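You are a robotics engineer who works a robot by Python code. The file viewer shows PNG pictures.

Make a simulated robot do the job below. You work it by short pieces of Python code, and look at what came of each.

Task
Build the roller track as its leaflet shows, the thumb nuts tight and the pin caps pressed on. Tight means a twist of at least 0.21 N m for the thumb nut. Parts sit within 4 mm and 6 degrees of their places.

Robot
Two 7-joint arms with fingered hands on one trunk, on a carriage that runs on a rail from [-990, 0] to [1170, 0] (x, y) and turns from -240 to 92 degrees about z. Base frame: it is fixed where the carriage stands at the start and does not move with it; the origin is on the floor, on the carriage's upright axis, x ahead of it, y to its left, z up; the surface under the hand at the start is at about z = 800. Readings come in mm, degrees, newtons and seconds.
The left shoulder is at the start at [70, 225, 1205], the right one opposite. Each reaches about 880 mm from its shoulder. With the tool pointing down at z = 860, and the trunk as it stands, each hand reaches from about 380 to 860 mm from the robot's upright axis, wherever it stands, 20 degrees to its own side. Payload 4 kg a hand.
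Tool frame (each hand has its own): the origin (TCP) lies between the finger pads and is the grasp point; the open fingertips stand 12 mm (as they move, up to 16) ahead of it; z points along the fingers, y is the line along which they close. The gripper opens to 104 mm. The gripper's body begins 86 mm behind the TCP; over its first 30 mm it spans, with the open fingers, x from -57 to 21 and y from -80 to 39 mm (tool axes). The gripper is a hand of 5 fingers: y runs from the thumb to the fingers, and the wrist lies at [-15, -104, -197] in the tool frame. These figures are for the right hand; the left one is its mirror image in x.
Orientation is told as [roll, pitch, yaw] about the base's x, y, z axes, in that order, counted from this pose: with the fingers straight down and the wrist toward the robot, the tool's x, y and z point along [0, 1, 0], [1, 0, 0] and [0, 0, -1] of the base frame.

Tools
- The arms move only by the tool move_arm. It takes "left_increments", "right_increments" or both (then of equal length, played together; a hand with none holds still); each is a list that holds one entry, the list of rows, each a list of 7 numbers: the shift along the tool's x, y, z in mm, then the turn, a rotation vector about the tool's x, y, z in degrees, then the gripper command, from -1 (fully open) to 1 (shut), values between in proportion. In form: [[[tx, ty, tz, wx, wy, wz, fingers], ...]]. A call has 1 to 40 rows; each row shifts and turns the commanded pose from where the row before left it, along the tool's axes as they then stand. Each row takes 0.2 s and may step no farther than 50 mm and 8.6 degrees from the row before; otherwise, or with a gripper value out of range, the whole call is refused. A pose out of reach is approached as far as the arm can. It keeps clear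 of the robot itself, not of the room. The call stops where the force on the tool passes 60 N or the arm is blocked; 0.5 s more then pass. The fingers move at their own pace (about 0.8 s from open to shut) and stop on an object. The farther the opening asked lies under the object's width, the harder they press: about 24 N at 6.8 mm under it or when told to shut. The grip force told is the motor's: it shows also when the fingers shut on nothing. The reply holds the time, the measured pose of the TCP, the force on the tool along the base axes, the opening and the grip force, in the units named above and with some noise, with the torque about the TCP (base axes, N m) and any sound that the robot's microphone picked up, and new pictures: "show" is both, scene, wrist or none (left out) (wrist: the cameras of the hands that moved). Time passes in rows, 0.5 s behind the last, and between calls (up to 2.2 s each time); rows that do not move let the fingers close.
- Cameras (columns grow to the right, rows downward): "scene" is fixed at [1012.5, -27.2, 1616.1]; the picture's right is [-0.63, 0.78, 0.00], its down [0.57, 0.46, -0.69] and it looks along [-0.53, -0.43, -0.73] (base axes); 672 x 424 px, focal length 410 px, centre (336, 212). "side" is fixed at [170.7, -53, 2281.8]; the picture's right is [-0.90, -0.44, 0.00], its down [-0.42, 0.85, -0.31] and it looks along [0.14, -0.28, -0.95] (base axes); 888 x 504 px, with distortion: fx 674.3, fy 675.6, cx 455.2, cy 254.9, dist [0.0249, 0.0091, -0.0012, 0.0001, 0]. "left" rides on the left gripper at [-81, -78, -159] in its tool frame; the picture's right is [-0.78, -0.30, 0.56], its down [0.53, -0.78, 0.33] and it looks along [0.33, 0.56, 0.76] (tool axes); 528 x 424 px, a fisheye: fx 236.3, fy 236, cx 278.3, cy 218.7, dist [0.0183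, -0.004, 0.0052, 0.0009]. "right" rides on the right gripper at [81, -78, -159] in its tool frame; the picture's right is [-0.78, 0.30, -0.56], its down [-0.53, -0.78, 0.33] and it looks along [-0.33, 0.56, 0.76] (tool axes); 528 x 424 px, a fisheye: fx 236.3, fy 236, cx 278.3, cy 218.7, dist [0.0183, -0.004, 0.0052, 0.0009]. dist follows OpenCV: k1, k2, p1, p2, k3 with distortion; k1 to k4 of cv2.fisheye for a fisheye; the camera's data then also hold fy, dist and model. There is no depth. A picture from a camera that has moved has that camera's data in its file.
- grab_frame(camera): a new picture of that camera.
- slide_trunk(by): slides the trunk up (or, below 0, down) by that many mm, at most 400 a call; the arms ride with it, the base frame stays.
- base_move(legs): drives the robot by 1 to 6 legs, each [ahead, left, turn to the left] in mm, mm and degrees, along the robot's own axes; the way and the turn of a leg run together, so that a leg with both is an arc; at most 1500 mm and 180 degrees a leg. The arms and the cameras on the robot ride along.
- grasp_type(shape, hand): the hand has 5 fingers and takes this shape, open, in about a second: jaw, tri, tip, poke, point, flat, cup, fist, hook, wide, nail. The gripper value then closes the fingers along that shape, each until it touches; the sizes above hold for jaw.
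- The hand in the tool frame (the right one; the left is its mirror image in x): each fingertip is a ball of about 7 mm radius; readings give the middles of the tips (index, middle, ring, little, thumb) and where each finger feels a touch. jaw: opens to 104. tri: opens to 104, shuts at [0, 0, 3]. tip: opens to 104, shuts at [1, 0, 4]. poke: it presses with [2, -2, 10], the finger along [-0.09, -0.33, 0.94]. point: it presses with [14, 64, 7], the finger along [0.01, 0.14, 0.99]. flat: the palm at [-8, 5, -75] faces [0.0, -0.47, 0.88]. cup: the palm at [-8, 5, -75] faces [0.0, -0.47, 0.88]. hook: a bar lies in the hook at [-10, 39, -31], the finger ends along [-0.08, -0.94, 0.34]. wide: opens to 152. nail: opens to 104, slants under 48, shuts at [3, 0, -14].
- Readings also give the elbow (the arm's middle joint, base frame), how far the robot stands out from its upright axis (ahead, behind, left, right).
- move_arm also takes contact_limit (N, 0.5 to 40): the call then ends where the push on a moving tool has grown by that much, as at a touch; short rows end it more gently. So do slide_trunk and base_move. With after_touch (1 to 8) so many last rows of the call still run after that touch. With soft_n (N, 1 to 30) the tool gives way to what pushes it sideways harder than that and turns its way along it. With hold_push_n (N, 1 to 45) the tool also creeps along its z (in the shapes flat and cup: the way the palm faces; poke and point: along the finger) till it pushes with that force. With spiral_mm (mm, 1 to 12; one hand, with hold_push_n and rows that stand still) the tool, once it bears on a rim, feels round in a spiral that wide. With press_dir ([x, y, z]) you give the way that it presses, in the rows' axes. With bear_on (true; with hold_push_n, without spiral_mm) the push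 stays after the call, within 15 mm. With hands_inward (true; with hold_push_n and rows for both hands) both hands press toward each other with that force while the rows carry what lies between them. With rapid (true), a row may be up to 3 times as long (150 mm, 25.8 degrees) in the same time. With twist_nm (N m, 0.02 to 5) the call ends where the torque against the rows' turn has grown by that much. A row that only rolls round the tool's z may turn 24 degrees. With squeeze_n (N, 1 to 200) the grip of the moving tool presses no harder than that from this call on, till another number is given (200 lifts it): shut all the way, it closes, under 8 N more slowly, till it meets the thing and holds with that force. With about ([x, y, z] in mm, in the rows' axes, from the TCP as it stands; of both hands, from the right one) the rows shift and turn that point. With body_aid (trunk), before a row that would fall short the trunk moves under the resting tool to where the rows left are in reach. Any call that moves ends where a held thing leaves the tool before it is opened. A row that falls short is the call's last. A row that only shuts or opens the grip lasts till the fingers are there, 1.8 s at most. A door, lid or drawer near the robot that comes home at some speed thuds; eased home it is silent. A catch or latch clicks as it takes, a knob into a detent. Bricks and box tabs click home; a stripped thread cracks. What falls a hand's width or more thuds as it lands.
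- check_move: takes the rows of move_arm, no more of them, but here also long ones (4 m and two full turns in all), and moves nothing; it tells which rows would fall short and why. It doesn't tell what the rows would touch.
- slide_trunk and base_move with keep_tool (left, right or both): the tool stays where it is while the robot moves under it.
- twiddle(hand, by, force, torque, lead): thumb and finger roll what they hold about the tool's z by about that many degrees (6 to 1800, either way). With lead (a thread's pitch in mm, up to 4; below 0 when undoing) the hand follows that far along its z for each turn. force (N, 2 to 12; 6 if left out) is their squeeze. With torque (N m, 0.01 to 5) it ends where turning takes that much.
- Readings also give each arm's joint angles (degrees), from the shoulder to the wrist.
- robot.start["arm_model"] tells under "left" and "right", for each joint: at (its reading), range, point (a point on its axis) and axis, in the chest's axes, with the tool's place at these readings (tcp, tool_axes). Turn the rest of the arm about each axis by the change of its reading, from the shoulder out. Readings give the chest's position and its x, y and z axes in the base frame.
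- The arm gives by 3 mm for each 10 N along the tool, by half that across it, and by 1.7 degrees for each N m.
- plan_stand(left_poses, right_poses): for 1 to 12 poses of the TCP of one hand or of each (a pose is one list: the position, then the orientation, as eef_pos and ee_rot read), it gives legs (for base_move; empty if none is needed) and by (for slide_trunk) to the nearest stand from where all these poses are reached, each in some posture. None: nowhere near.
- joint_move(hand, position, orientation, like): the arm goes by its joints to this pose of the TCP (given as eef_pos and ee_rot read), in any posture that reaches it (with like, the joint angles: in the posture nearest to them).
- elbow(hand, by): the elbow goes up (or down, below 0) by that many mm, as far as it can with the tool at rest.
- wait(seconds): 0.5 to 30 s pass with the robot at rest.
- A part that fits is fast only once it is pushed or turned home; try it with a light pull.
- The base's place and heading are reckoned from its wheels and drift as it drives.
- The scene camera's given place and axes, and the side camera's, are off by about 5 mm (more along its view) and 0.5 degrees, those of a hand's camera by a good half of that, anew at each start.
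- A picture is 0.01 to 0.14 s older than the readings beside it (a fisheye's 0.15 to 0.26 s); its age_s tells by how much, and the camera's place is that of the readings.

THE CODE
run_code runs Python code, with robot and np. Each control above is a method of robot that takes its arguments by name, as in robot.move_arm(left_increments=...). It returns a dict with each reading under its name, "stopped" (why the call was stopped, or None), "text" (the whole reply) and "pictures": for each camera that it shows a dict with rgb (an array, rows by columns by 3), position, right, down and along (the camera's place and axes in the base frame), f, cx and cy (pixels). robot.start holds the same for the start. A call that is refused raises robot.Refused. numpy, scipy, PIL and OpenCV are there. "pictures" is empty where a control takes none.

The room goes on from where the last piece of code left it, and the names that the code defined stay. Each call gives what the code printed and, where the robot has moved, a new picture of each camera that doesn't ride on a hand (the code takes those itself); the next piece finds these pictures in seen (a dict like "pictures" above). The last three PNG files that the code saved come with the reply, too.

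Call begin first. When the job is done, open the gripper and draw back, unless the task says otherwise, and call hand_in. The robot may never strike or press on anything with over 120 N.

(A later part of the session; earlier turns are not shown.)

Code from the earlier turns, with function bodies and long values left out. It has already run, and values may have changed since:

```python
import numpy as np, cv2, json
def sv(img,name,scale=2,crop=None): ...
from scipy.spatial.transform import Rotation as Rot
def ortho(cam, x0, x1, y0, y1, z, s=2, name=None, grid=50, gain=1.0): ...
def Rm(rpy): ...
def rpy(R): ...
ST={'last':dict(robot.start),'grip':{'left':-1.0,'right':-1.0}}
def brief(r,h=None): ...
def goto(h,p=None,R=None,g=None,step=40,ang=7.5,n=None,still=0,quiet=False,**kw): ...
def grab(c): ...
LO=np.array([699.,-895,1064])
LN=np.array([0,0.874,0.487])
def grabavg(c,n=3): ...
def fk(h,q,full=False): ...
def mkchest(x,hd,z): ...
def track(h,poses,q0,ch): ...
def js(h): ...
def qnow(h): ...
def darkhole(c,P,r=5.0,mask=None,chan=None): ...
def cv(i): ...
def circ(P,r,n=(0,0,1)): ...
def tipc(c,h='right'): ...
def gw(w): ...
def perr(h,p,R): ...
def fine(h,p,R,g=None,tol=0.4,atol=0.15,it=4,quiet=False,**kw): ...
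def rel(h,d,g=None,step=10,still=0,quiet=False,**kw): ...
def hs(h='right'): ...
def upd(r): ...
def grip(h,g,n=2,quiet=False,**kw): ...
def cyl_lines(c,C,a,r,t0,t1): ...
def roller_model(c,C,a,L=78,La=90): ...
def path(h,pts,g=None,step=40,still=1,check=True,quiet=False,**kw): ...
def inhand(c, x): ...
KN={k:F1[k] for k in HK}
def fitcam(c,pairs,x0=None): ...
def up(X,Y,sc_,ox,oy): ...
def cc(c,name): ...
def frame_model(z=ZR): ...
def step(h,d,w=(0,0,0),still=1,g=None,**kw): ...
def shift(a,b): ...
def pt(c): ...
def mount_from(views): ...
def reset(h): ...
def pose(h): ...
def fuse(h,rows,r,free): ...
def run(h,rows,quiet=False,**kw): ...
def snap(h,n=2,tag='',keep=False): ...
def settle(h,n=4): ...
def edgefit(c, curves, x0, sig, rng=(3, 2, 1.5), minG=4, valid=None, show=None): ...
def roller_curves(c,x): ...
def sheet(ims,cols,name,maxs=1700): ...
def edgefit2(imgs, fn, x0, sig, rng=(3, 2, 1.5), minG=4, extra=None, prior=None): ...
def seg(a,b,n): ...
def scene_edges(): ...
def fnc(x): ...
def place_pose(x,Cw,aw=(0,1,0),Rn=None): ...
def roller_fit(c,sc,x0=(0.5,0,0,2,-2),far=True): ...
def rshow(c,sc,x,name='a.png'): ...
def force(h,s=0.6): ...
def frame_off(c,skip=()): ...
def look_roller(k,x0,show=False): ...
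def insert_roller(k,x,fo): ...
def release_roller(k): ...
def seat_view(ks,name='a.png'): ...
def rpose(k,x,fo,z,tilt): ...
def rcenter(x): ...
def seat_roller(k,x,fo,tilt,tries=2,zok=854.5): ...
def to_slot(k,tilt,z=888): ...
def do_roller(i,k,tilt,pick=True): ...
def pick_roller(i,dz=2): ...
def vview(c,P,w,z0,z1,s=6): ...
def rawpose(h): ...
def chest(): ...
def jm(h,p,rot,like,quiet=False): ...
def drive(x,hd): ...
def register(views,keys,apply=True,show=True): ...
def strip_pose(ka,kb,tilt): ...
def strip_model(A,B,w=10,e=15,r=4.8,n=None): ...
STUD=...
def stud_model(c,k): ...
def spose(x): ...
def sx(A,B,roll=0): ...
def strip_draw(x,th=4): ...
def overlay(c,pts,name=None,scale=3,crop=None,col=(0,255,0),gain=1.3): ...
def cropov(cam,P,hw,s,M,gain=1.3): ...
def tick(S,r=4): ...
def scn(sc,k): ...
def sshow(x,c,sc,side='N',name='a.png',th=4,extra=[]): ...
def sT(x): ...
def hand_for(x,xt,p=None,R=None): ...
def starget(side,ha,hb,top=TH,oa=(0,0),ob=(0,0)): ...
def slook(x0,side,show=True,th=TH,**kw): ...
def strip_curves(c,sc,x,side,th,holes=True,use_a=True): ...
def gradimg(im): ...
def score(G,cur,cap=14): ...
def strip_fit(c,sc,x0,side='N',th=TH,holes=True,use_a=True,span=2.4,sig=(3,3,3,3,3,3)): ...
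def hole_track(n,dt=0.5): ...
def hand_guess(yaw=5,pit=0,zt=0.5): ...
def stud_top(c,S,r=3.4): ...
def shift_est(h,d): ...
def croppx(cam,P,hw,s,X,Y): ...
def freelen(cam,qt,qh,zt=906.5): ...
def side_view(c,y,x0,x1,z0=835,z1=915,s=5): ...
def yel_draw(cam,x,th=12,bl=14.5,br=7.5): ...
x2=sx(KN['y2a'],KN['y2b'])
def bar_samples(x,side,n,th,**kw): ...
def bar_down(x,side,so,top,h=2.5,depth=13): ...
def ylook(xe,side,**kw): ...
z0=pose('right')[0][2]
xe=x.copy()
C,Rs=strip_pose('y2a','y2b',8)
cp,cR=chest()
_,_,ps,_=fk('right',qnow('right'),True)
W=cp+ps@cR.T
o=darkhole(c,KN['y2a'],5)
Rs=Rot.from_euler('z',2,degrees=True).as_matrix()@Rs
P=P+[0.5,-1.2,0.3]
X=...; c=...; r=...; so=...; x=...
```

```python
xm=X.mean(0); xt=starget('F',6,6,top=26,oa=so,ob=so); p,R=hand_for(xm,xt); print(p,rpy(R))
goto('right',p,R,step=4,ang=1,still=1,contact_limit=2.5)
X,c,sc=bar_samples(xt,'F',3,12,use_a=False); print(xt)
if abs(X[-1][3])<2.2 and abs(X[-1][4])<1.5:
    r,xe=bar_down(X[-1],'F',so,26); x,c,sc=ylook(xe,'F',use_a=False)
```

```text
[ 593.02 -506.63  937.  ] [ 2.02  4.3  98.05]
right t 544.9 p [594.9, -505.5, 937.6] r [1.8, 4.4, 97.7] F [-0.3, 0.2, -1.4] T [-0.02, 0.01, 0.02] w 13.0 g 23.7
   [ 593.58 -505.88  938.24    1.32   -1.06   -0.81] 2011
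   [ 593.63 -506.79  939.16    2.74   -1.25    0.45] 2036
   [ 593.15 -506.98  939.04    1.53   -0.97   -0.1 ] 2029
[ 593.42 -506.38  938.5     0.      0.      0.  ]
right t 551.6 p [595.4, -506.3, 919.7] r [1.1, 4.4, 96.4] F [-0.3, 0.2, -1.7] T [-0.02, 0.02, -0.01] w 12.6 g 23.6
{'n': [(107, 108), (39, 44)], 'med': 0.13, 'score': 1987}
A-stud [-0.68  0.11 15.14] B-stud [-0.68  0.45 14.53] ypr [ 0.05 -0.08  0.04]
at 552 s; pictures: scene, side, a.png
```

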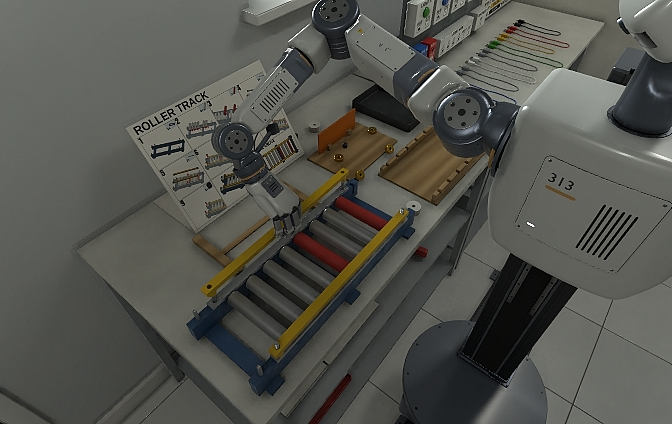

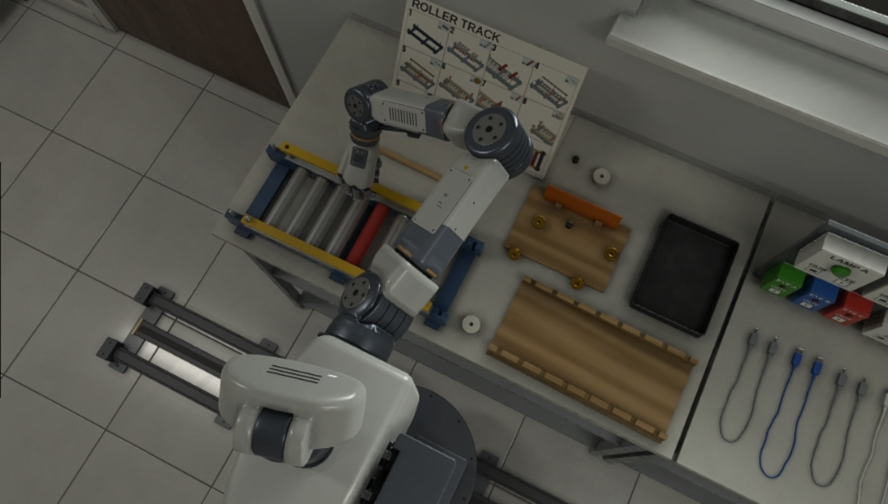

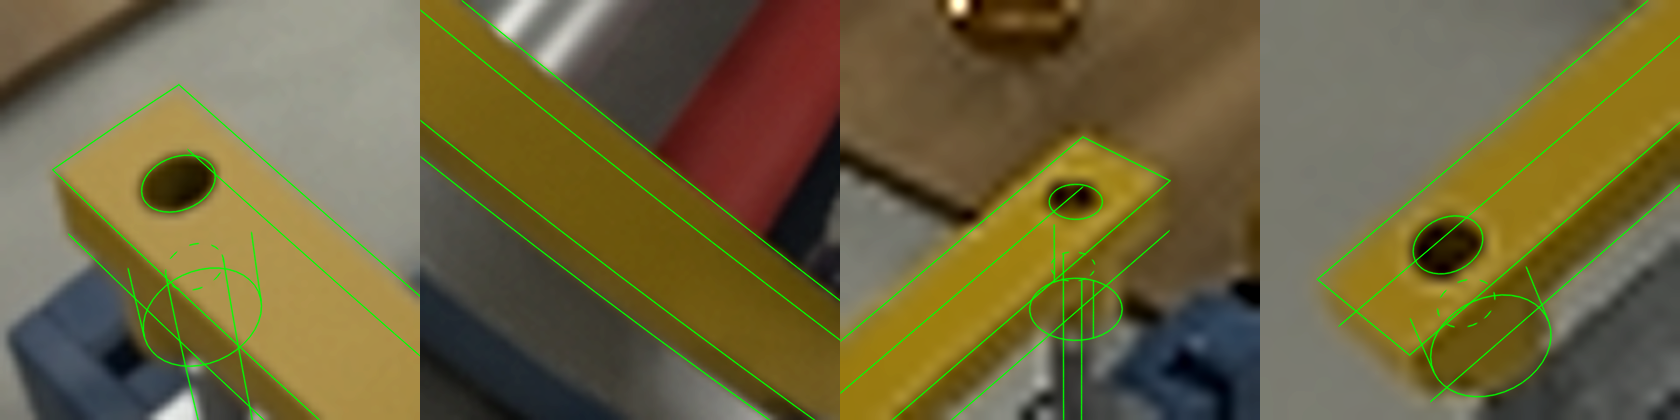

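```python
z0=pose('right')[0][2]
r=rel('right',[0,0,-38],step=2.5,contact_limit=5); hs()
xe=x.copy(); xe[2]+=pose('right')[0][2]-z0
x,c,sc=ylook(xe,'F',holes=False,span=0.8,use_a=False)
if x[2]<893:
    grip('right',gw(30),3); hs(); rel('right',[0,0,25],step=5,quiet=True); rel('right',[0,0,60],step=25,still=1)
```

```text
right t 555.3 p [594.0, -506.2, 889.1] r [1.0, 4.5, 96.4] F [-0.5, 0.5, 1.0] T [-0.01, -0.02, 0.0] w 12.4 g 23.9
  STOPPED: stopped in row 16 (right hand): the force on the tool changed by as much as was asked; the commanded pose now lies on the row's line, as far along as the tool got
  tips [[6.8, 15.4, 4.4], [-11.5, 13.3, 3.9], [-27.3, 12.6, 0.1], [-42.5, 11.9, -13.1], [0.8, -14.9, 3.0]] touch [[7.8, 11.5, 3.5], [-9.5, 9.3, 4.9], [-25.9, 7.6, 0.6], None, [0.4, -9.9, 3.0]]
{'n': [(84, 88), (26, 31)], 'med': 0.08, 'score': 1561}
A-stud [ -2.22  -0.83 -17.15] B-stud [ -2.23  -0.1  -14.61] ypr [ 0.1   0.34 -0.77]
right t 556.7 p [594.1, -506.3, 888.9] r [1.1, 4.4, 96.4] F [-1.2, -0.5, 0.2] T [0.01, -0.02, 0.03] w 29.5 g 0.1
  tips [[5.8, 22.4, 3.8], [-10.5, 22.4, 3.7], [-27.0, 22.9, 0.0], [-42.8, 24.3, -13.0], [-0.6, -22.6, 2.8]] touch None
right t 559.1 p [594.3, -505.1, 972.3] r [1.1, 4.6, 96.4] F [0.8, 0.1, 0.5] T [-0.03, 0.0, -0.03] w 29.6 g 0.0
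at 559 s; pictures: scene, side, a.png
```

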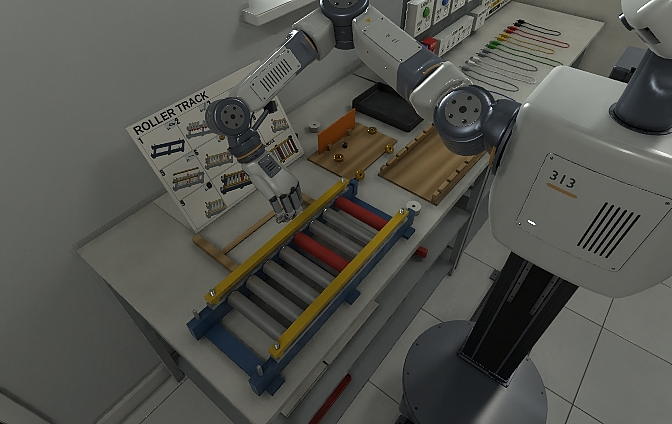

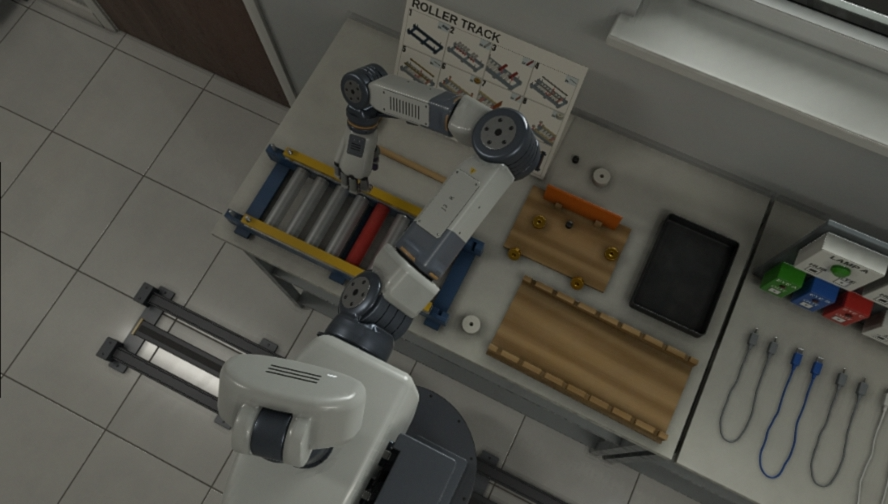

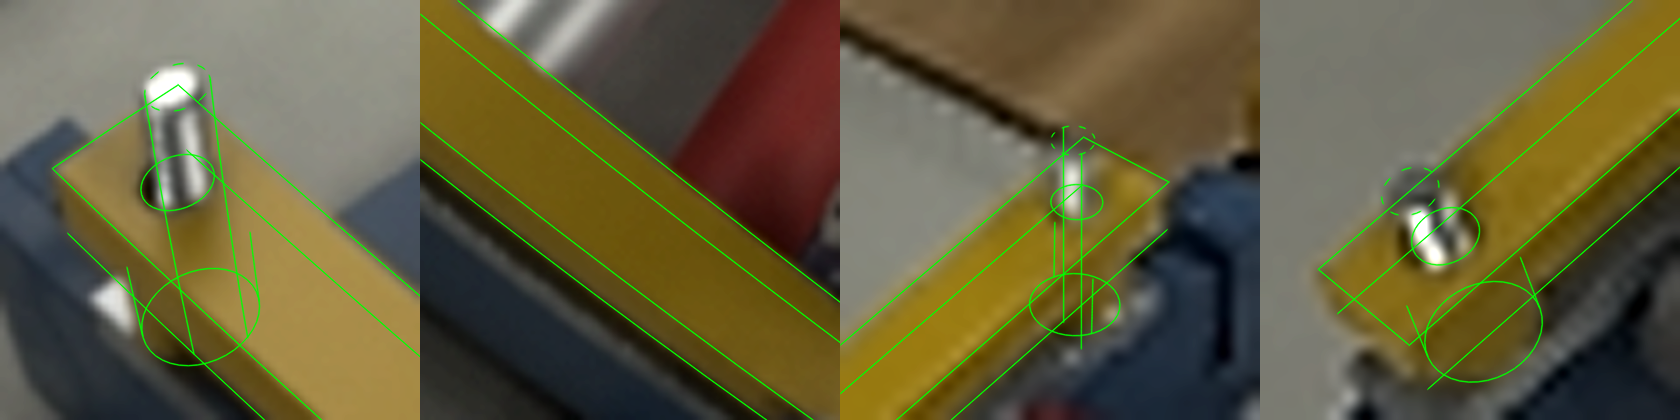

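```python
out=[]
T_=[([60,-631,820],(-30,0)),([102,-535,815],(0,)),([258,-536,815],(0,)),([379,-506,905],(-45,0)),([379,-326,905],(-45,0)),([379,-326,950],(0,)),([809,-326,905],(-20,20)),([809,-506,905],(-20,20))]
for xx in (380,430,480,530):
    for hd in (-85,-72,-60):
      for z in (1205,1280):
        ch=mkchest(xx,hd,z); a=track('right',[(P,Rm([0,0,y])) for P,ys in T_[3:] for y in ys],[50,55,-64,120,70,-60,-10],ch)+track('right',[(P,Rm([0,0,y])) for P,ys in T_[2::-1] for y in ys],[55,65,-64,100,90,-60,-30],ch)
        out.append((round(min(r[1] for r in a) if max(r[0] for r in a)<1 else -max(r[0] for r in a)),xx,hd,z,round(min(r[2] for r in a)),[round(r[1]) for r in a]))
out.sort(key=lambda o:-o[0])
for o in out[:8]: print(o)
print([o for o in out if o[1]==430 and o[2]==-72])
```

```text
(-43, 430, -72, 1280, 1076, [23, 37, 0, 6, 1, 13, 14, 14, 0, 55, 49, 52, 30])
(-65, 480, -72, 1280, 1050, [22, 37, 0, 5, 0, 21, 23, 24, 17, 55, 43, 46, 0])
(-67, 530, -72, 1280, 1017, [22, 38, 0, 7, 2, 27, 31, 32, 27, 50, 36, 29, 18])
(-68, 530, -85, 1280, 1050, [31, 47, 1, 13, 8, 17, 16, 15, 5, 49, 33, 5, 27])
(-76, 380, -60, 1280, 1079, [17, 30, 0, 1, 0, 18, 20, 23, 13, 47, 11, 44, 36])
(-99, 480, -85, 1205, 1058, [25, 41, 0, 6, 3, 8, 8, 7, 0, 49, 36, 43, 7])
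(-105, 530, -85, 1205, 1049, [25, 42, 0, 6, 3, 16, 16, 17, 8, 46, 31, 34, 17])
(-114, 430, -60, 1280, 1052, [16, 29, 0, 0, 0, 25, 29, 32, 27, 40, 2, 45, 31])
[(-43, 430, -72, 1280, 1076, [23, 37, 0, 6, 1, 13, 14, 14, 0, 55, 49, 52, 30]), (-184, 430, -72, 1205, 1068, [17, 31, 0, 0, 0, 14, 15, 17, 8, 46, 41, 53, 29])]
at 559 s; pictures: none, as the robot has not moved
```

```python
for xx,TT in((130,T_[:6]),(600,T_[6:]+[([857,-326,890],(0,)),([857,-506,890],(0,))])):
    ch=mkchest(xx,-60,1205)
    for P,ys in TT:
        a=track('right',[(P,Rm([0,0,y])) for y in (20,0,-25,-50,-75)],[50,45,-64,110,70,-60,-10],ch); print(xx,P,[(round(r[1]) if r[0]<1 else 'X',round(r[2])) for r in a])
r=path('right',[([640,-450,1010],[0,0,70]),([720,-400,1020],[0,0,50])],still=1); js('right')
r=drive(130,-60); js('right')
r=upd(robot.grasp_type(shape='tip',hand='right')); ST['grip']['right']=-1.0; brief(r,'right'); hs()
```

```text
130 [60, -631, 820] [(44, 1074), (56, 1072), (47, 1089), (38, 1089), (34, 1063)]
130 [102, -535, 815] [(44, 1087), (37, 1097), (28, 1106), (22, 1083), (19, 1043)]
130 [258, -536, 815] [(54, 1038), (46, 1035), (37, 1023), (33, 1002), (28, 988)]
130 [379, -506, 905] [(49, 1068), (48, 1068), (41, 1067), (36, 1078), (24, 1119)]
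130 [379, -326, 905] [(29, 1045), (23, 1047), (20, 1062), (21, 1119), (16, 1191)]
130 [379, -326, 950] [(27, 1079), (21, 1094), (18, 1129), (20, 1199), (20, 1256)]
600 [809, -326, 905] [(22, 1045), (17, 1045), (13, 1056), (15, 1113), (15, 1193)]
600 [809, -506, 905] [(50, 1069), (42, 1070), (35, 1068), (32, 1077), (23, 1117)]
600 [857, -326, 890] [(31, 1035), (26, 1033), (23, 1041), (20, 1088), (15, 1165)]
600 [857, -506, 890] [(50, 1061), (51, 1059), (43, 1055), (37, 1062), (24, 1098)]
right t 561.1 p [723.1, -401.2, 1020.4] r [0.2, -0.3, 49.7] F [-0.5, 0.6, 0.2] T [0.03, 0.01, 0.01] w 29.6 g 0.0
right q [45.3, 104.8, -50.7, 117.2, 123.0, -52.1, -44.8] elbow [356.7, -556.9, 1264.2]
[137.4, -2.2, -59.4] None [ 133.64   -0.93 1201.67]
left t 565.9 p [769.4, -92.4, 1078.7] r [-0.1, 0.0, -59.5] F [0.3, 0.2, -0.4] T [0.0, -0.01, -0.03] w 103.8 g 0.1
right t 565.9 p [-6.2, -543.8, 1021.4] r [0.0, -0.2, -9.4] F [0.7, 0.1, -0.5] T [0.02, -0.01, 0.01] w 29.6 g 0.0
right q [45.3, 104.7, -50.7, 117.1, 123.0, -52.1, -44.9] elbow [-331.2, -309.7, 1263.6]
right t 566.8 p [-6.2, -544.1, 1019.9] r [0.1, -0.4, -9.4] F [1.1, -0.7, 0.6] T [-0.02, -0.02, 0.02] w 94.8 g 0.1
  tips [[0.6, 57.7, 2.7], [-9.5, -5.1, -42.9], [-25.4, -8.1, -52.8], [-37.3, -9.5, -58.6], [-0.2, -56.6, 1.6]] touch None
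at 567 s; pictures: scene, side
```

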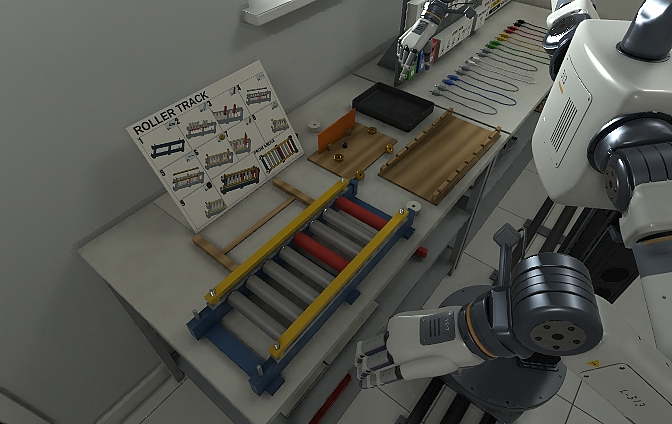

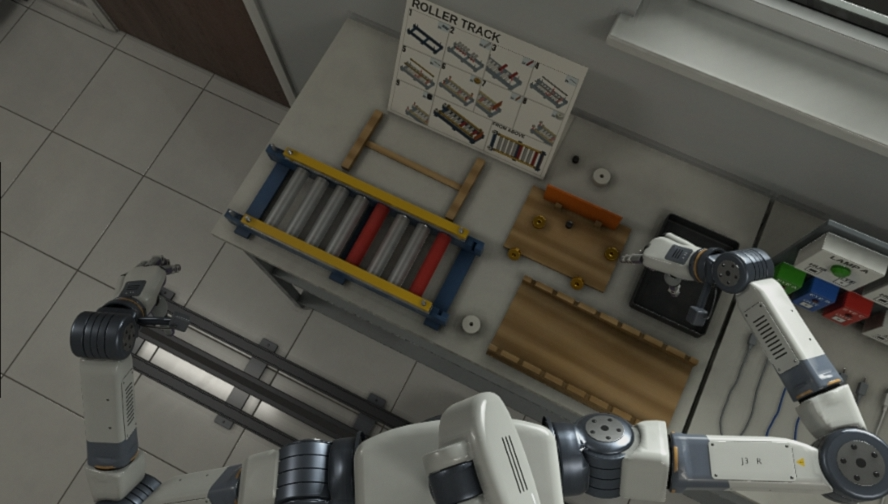

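```python
import inspect
c=snap('right',3); sv(c['rgb'],'a.png',2)
sc=cc(grabavg('scene',2),'scene'); sd=cc(grabavg('side',2),'side')
sv(sc['rgb'],'b.png',2); sv(sd['rgb'],'c.png',2)
print(pose('right'), chest()); hs(); js('right')
```

```text
(array([  -8.05, -545.35, 1021.27]), array([[ 0.16,  0.99,  0.  ],
       [ 0.99, -0.16, -0.  ],
       [ 0.  ,  0.  , -1.  ]])) (array([ 133.84,   -0.83, 1203.77]), array([[ 0.51,  0.86, -0.  ],
       [-0.86,  0.51, -0.  ],
       [ 0.  ,  0.  ,  1.  ]]))
  tips [[0.6, 57.7, 2.7], [-9.5, -5.1, -42.9], [-25.4, -8.1, -52.8], [-37.3, -9.5, -58.6], [-0.2, -56.6, 1.6]] touch None
right q [45.3, 104.8, -50.7, 117.1, 123.0, -52.1, -44.9] elbow [-331.2, -309.7, 1263.6]
at 567 s; pictures: a.png, b.png, c.png
```

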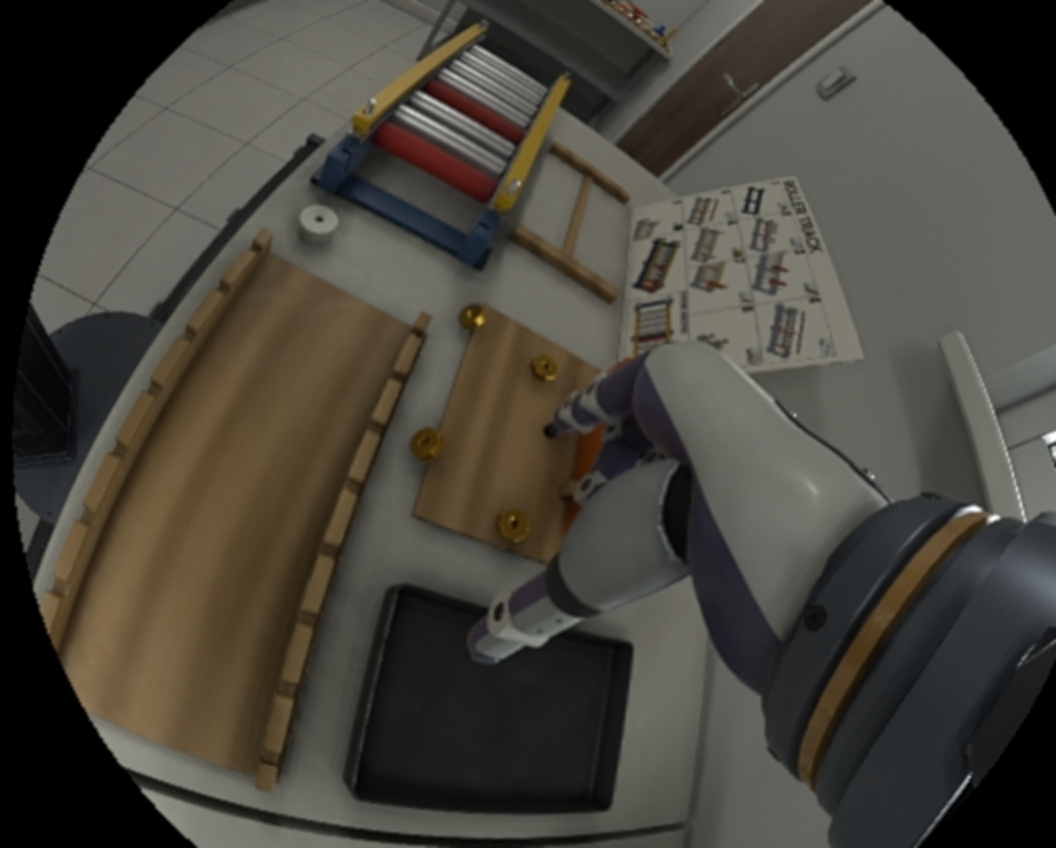

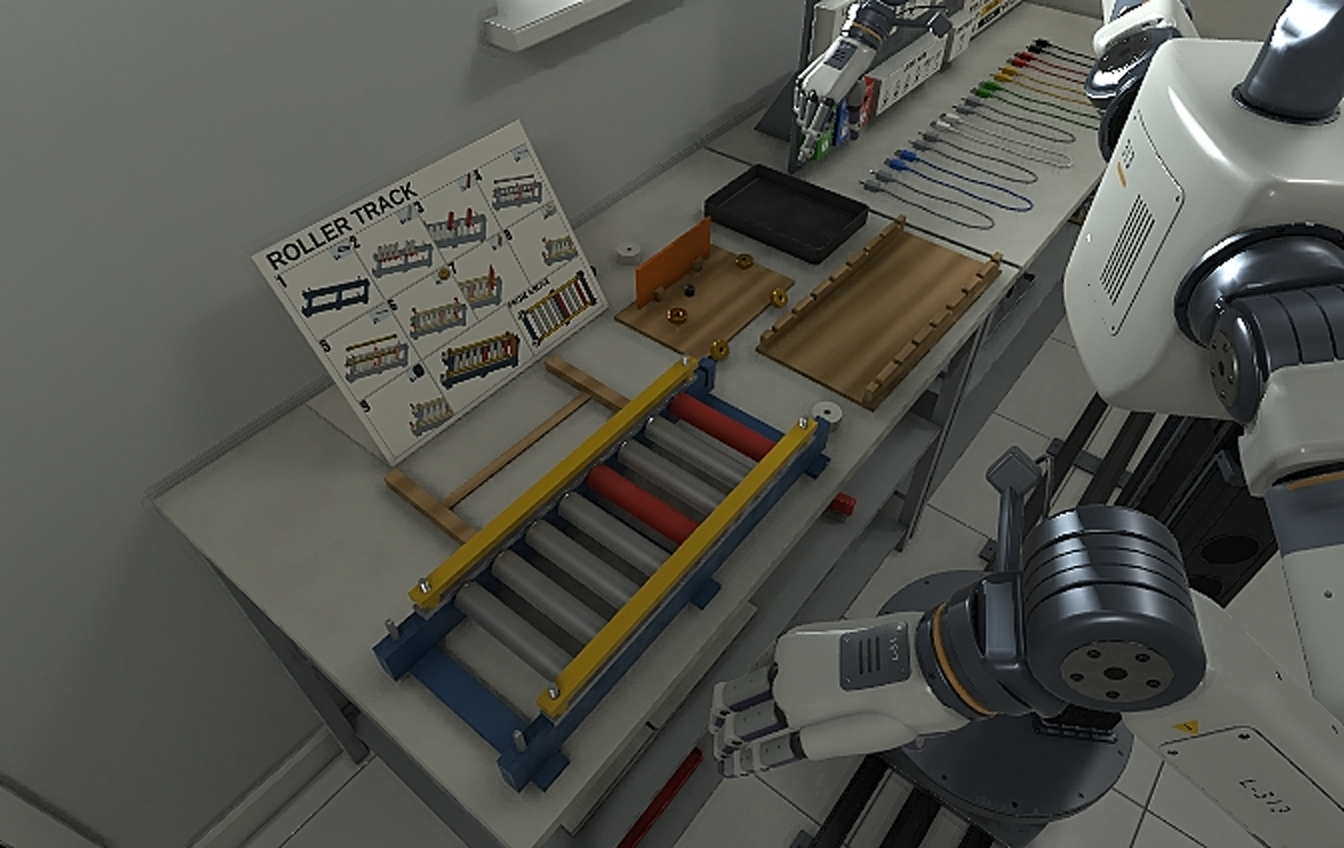

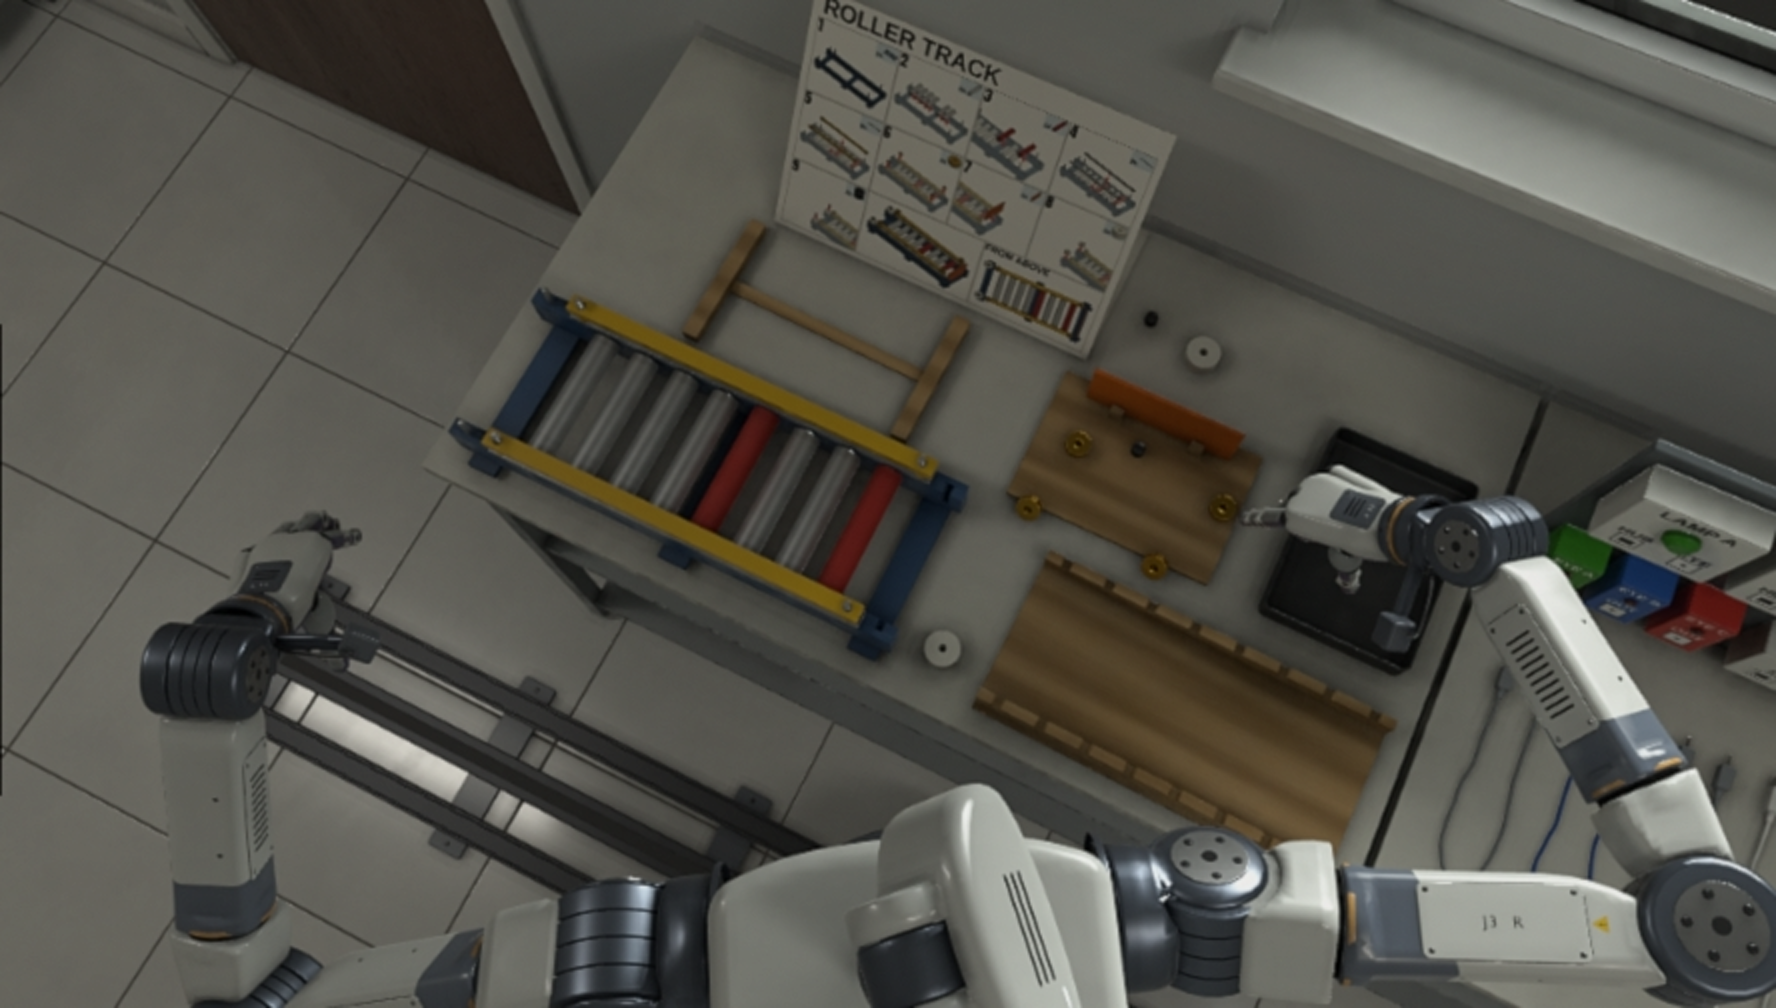

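```python
VN=[]
for p,yaw in [((60,-570,930),-10),((170,-570,925),-10),((235,-560,930),-30)]:
    r=path('right',[(p,(0,0,yaw))],still=2)
    if r is None: break
    VN.append(snap('right',3))
    js('right')
sheet([cv2.resize(v['rgb'],None,fx=1.6,fy=1.6,interpolation=cv2.INTER_CUBIC) for v in VN],2,'a.png')
x=register(VN,['w1','nA','nB'],apply=False)
```

```text
right t 568.4 p [62.7, -571.3, 929.1] r [0.0, -0.4, -9.9] F [1.1, -0.1, -0.3] T [-0.02, -0.03, 0.01] w 103.9 g 0.1
right q [39.0, 86.4, -50.9, 112.4, 102.4, -46.9, -33.0] elbow [-294.8, -376.6, 1185.0]
right t 569.7 p [171.4, -567.9, 924.0] r [0.3, 0.1, -10.1] F [-1.0, 0.1, 0.8] T [-0.02, -0.03, 0.02] w 103.9 g 0.1
right q [46.3, 66.7, -51.3, 110.7, 82.6, -57.1, -13.5] elbow [-225.5, -431.1, 1108.6]
right t 571.0 p [238.1, -558.8, 930.5] r [0.1, 0.0, -30.3] F [-0.2, 0.0, -0.8] T [0.01, 0.04, -0.01] w 103.9 g 0.1
right q [50.5, 56.1, -55.0, 115.3, 56.8, -65.0, 24.3] elbow [-170.1, -454.3, 1081.8]
   0 w1 [-1.38 -0.93  0.  ]
   0 nA [-2.45 -0.42  0.  ]
   1 w1 [-2.49 -2.03  0.  ]
   1 nA [-1.68 -2.28  0.  ]
   1 nB [-2.16 -3.21  0.  ]
   2 w1 [-2.37 -1.04  0.  ]
   2 nB [-1.78 -2.52  0.  ]
reg [ 3.43  2.06 -0.34 -0.15] n 7 rms 0.3323764079578684
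at 571 s; pictures: scene, side, a.png
```

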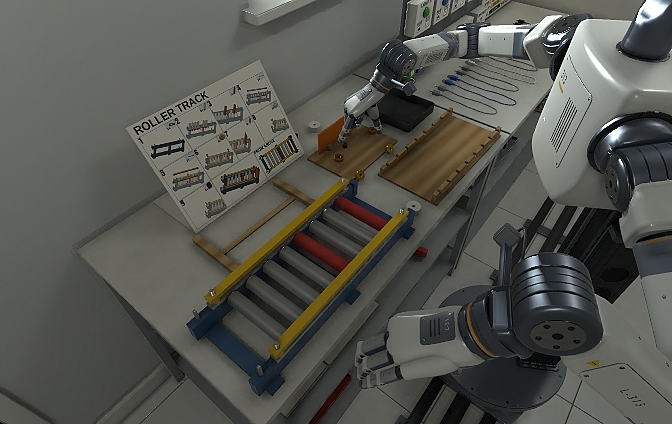

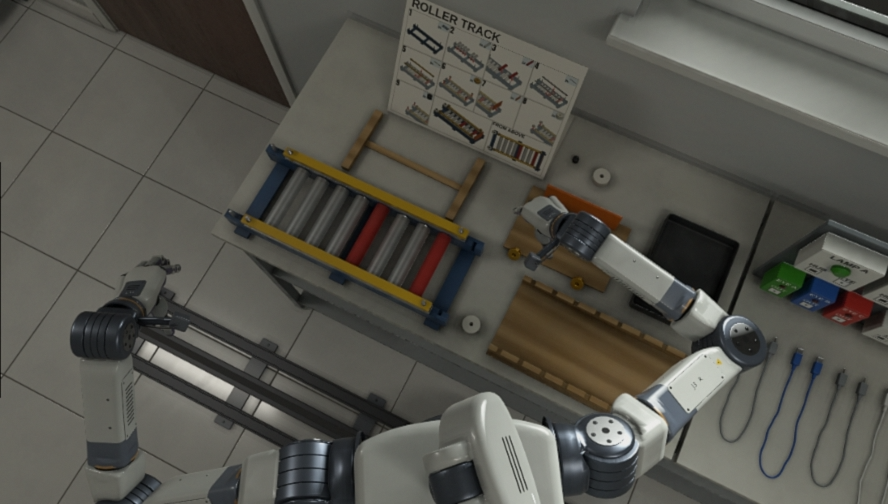

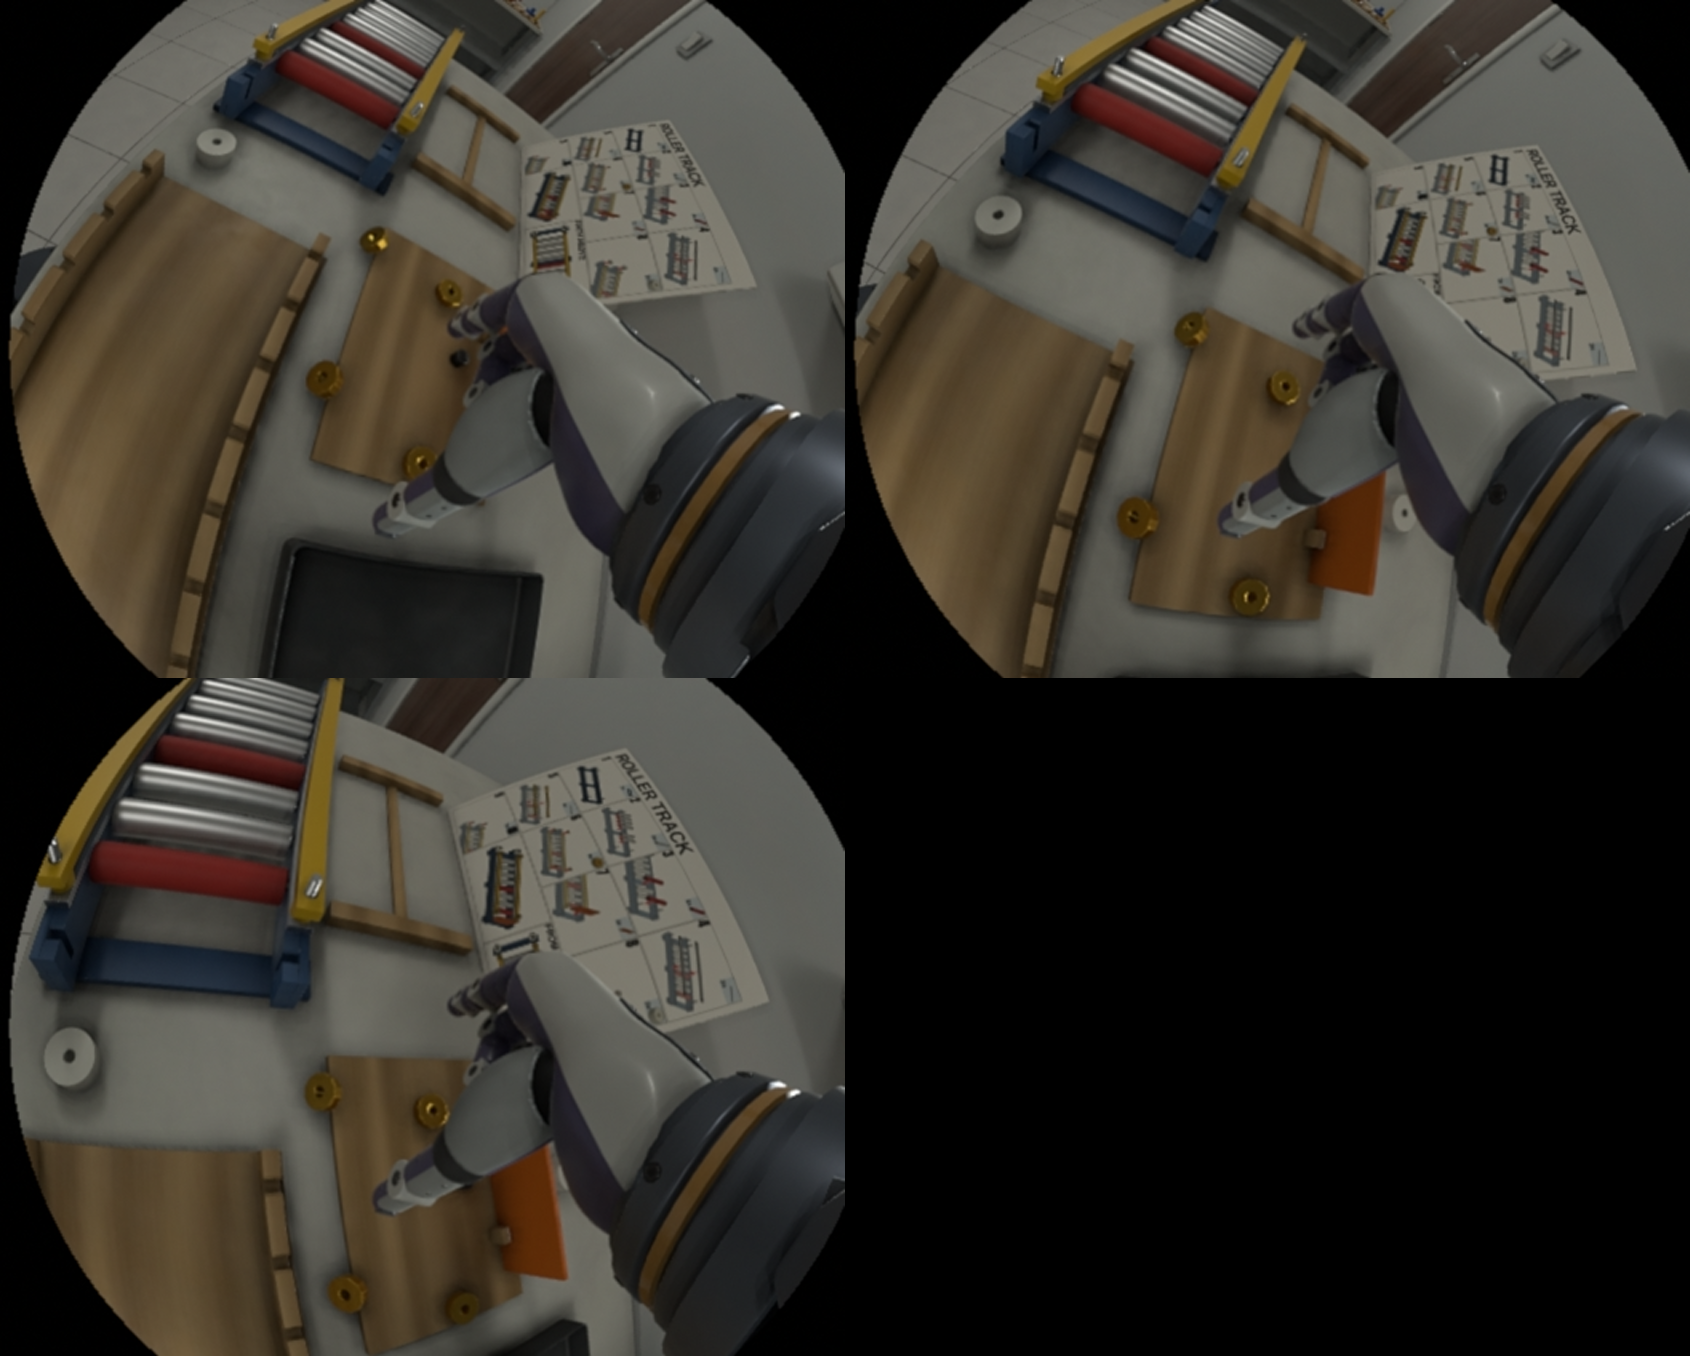

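```python
x=register(VN,['w1','nA','nB'],apply=True,show=False)
r=path('right',[((238.4,-630.3,900),(0,0,-35)),((238.4,-630.3,850),(0,0,-35))],g=gw(50),step=25,still=2)
c=snap('right',4); hs(); js('right')
P=KN['nA']
M=[circ(P,14.5),circ(P,4),circ(P-[0,0,12],14.5)]+tipc(c)
sheet([cropov(c,P,45,9,[],gain=1.6),cropov(c,P,45,9,M,gain=1.6)],2,'a.png')
sv(c['rgb'],'b.png',2)
print(darkhole(c,P,4.5))
```

```text
reg [ 3.43  2.06 -0.34 -0.15] n 7 rms 0.3323764079578684
right t 572.8 p [236.0, -629.2, 851.6] r [-0.1, 0.2, -35.0] F [0.2, -0.6, 0.1] T [-0.01, 0.04, 0.01] w 49.5 g 0.0
  tips [[-0.2, 32.5, 4.6], [-9.8, -4.1, -46.9], [-25.4, -6.1, -56.3], [-37.0, -8.8, -61.9], [0.0, -32.3, 3.0]] touch None
right q [46.4, 50.9, -56.5, 97.5, 53.5, -55.2, 17.6] elbow [-149.8, -453.0, 1055.3]
None
at 573 s; pictures: scene, side, a.png, b.png
```

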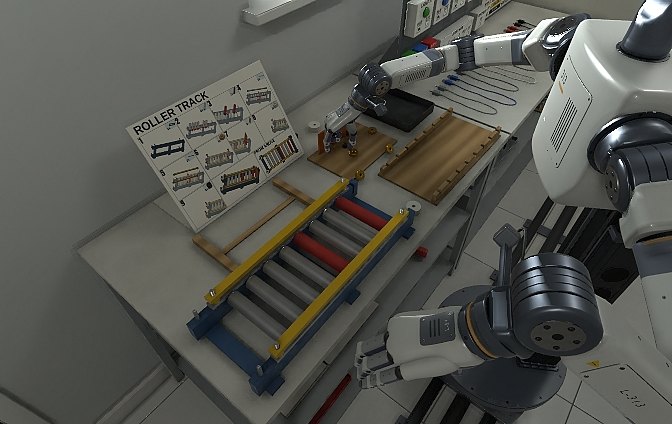

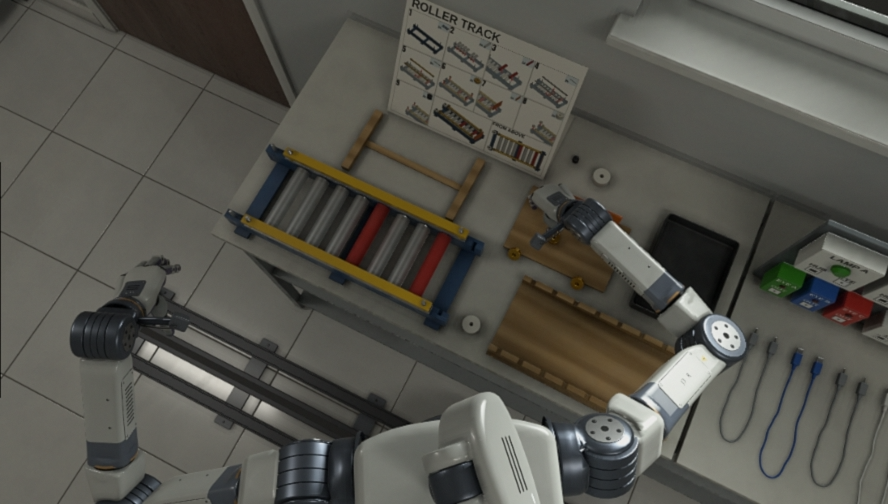

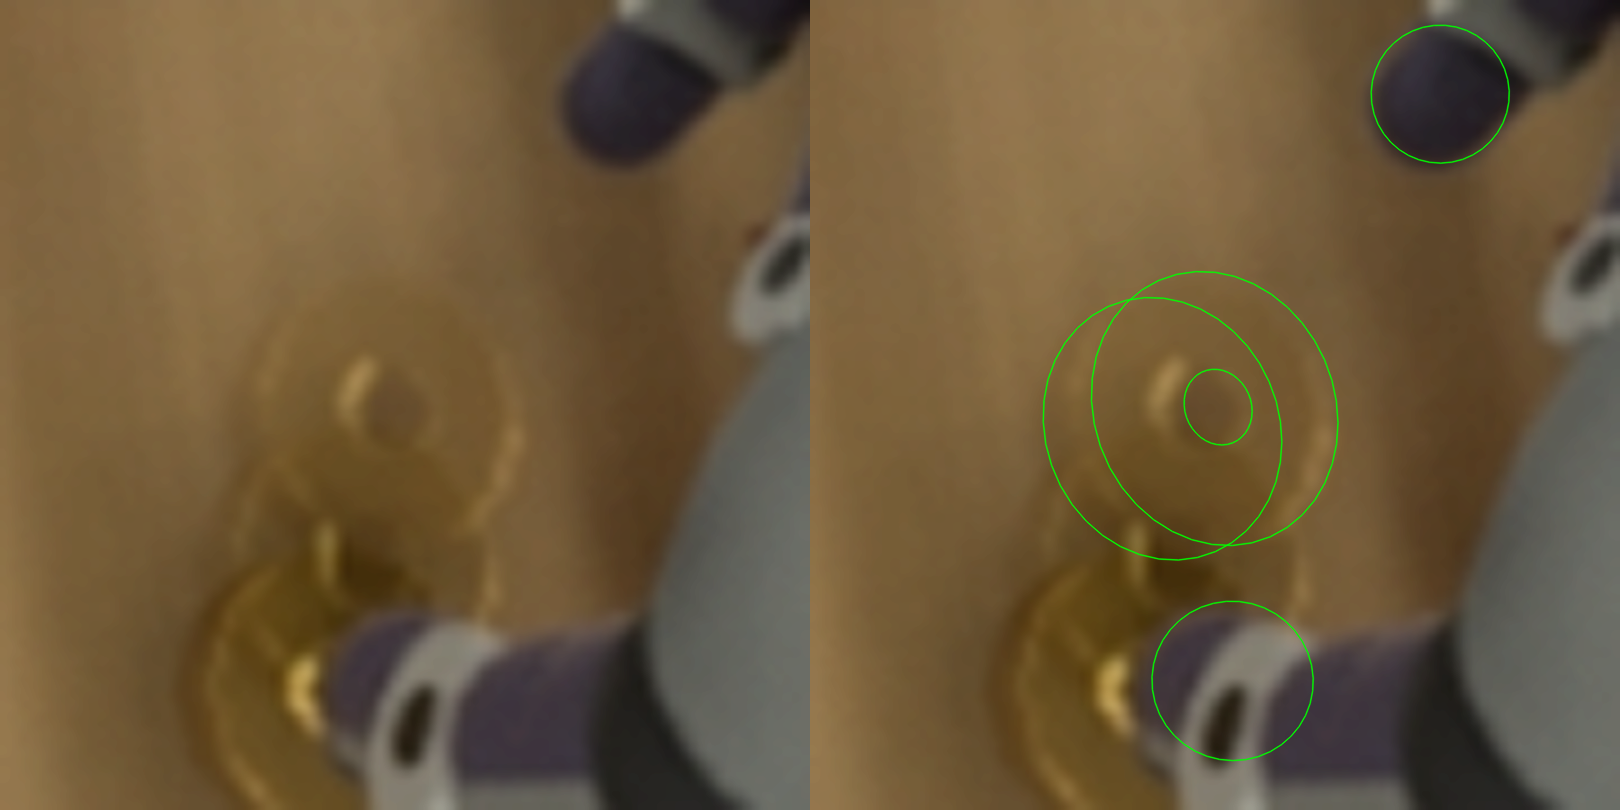

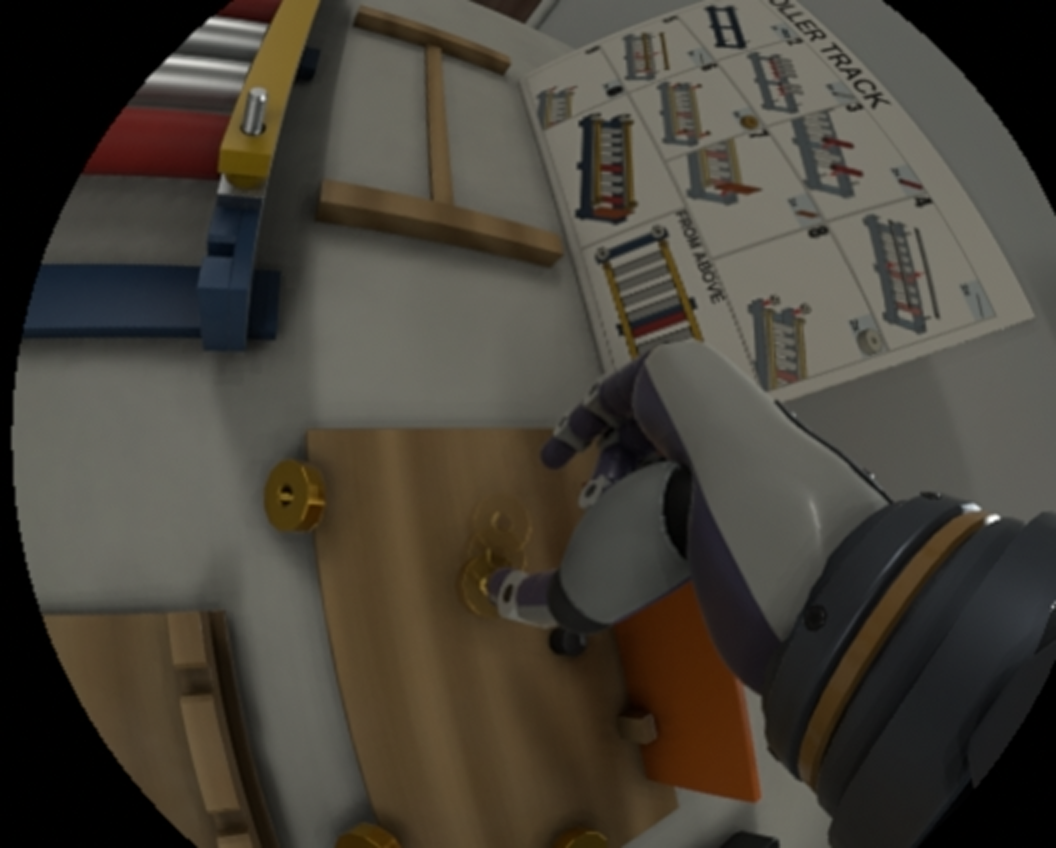

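```python
ims=[];ims2=[]
for i in range(3):
    c=snap('right',1); ims.append(cropov(c,KN['nA']+[-15,10,0],70,4,[circ(KN['nA'],14.5)],gain=1.6))
    sd=cc(grab('side'),'side'); ims2.append(ortho(sd,30,330,-740,-480,815,2,None,50,1.5))
    r=upd(robot.wait(seconds=0.5)); brief(r,'right')
sheet(ims+ims2,3,'a.png')
print(r['text'])
```

```text
right t 573.5 p [236.1, -629.3, 851.9] r [-0.2, 0.2, -35.0] F [-0.4, 0.0, 0.4] T [0.0, 0.0, 0.01] w 50.0 g 0.1
right t 574.0 p [236.1, -629.4, 851.9] r [-0.1, 0.2, -35.1] F [-0.1, 0.6, 0.7] T [-0.02, -0.02, 0.03] w 50.0 g 0.0
right t 574.5 p [236.1, -629.3, 851.9] r [-0.1, 0.2, -35.1] F [0.2, 0.0, 0.0] T [0.02, -0.02, 0.01] w 50.0 g 0.0
time_s: 574.5
left_eef_pos: [766.9, -93.4, 1081.5]
left_ee_rot: [0.0, 0.0, -59.5]
left_force: [0.1, 0.6, 0.3]
left_mean force: [0.11, -0.17, 0.06]
left_ft_torque: [0.0, -0.01, 0.0]
left_width: 103.8
left_grasp_force: 0.0
left_shape: jaw
left_fingertips: [[-6.1, 58.5, 3.2], [11.3, 59.1, 4.1], [26.8, 60.1, 0.3], [42.9, 57.1, -18.6], [0.5, -59.3, 1.6]]
left_joint angles: [-17.7, 66.5, 51.1, 118.4, 75.6, -91.2, 9.2]
left_elbow: [624.2, 238.3, 1081.7]
right_eef_pos: [236.1, -629.3, 851.9]
right_ee_rot: [-0.1, 0.2, -35.1]
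right_force: [0.2, 0.0, 0.0]
right_mean force: [0.15, 0.26, -0.01]
right_ft_torque: [0.02, -0.02, 0.01]
right_width: 50.0
right_grasp_force: 0.0
right_shape: tip
right_fingertips: [[-0.2, 32.5, 4.6], [-9.8, -4.1, -46.9], [-25.4, -6.1, -56.3], [-37.0, -8.8, -61.9], [0.0, -32.3, 3.0]]
right_joint angles: [46.4, 50.9, -56.5, 97.6, 53.4, -55.2, 17.6]
right_elbow: [-149.8, -453.0, 1055.3]
trunk travel left (down, up): [-698.0, 242.0]
robot x, y, heading: [137.3, -2.2, -59.4]
stands out: [751.0, 797.0, 1142.0, 1221.0]
chest position: [137.1, 0.5, 1204.0]
chest axes: [[0.5117, -0.8592, 0.0], [0.8592, 0.5117, 0.0], [0.0, 0.0, 1.0]]
at 575 s; pictures: scene, side, a.png
```

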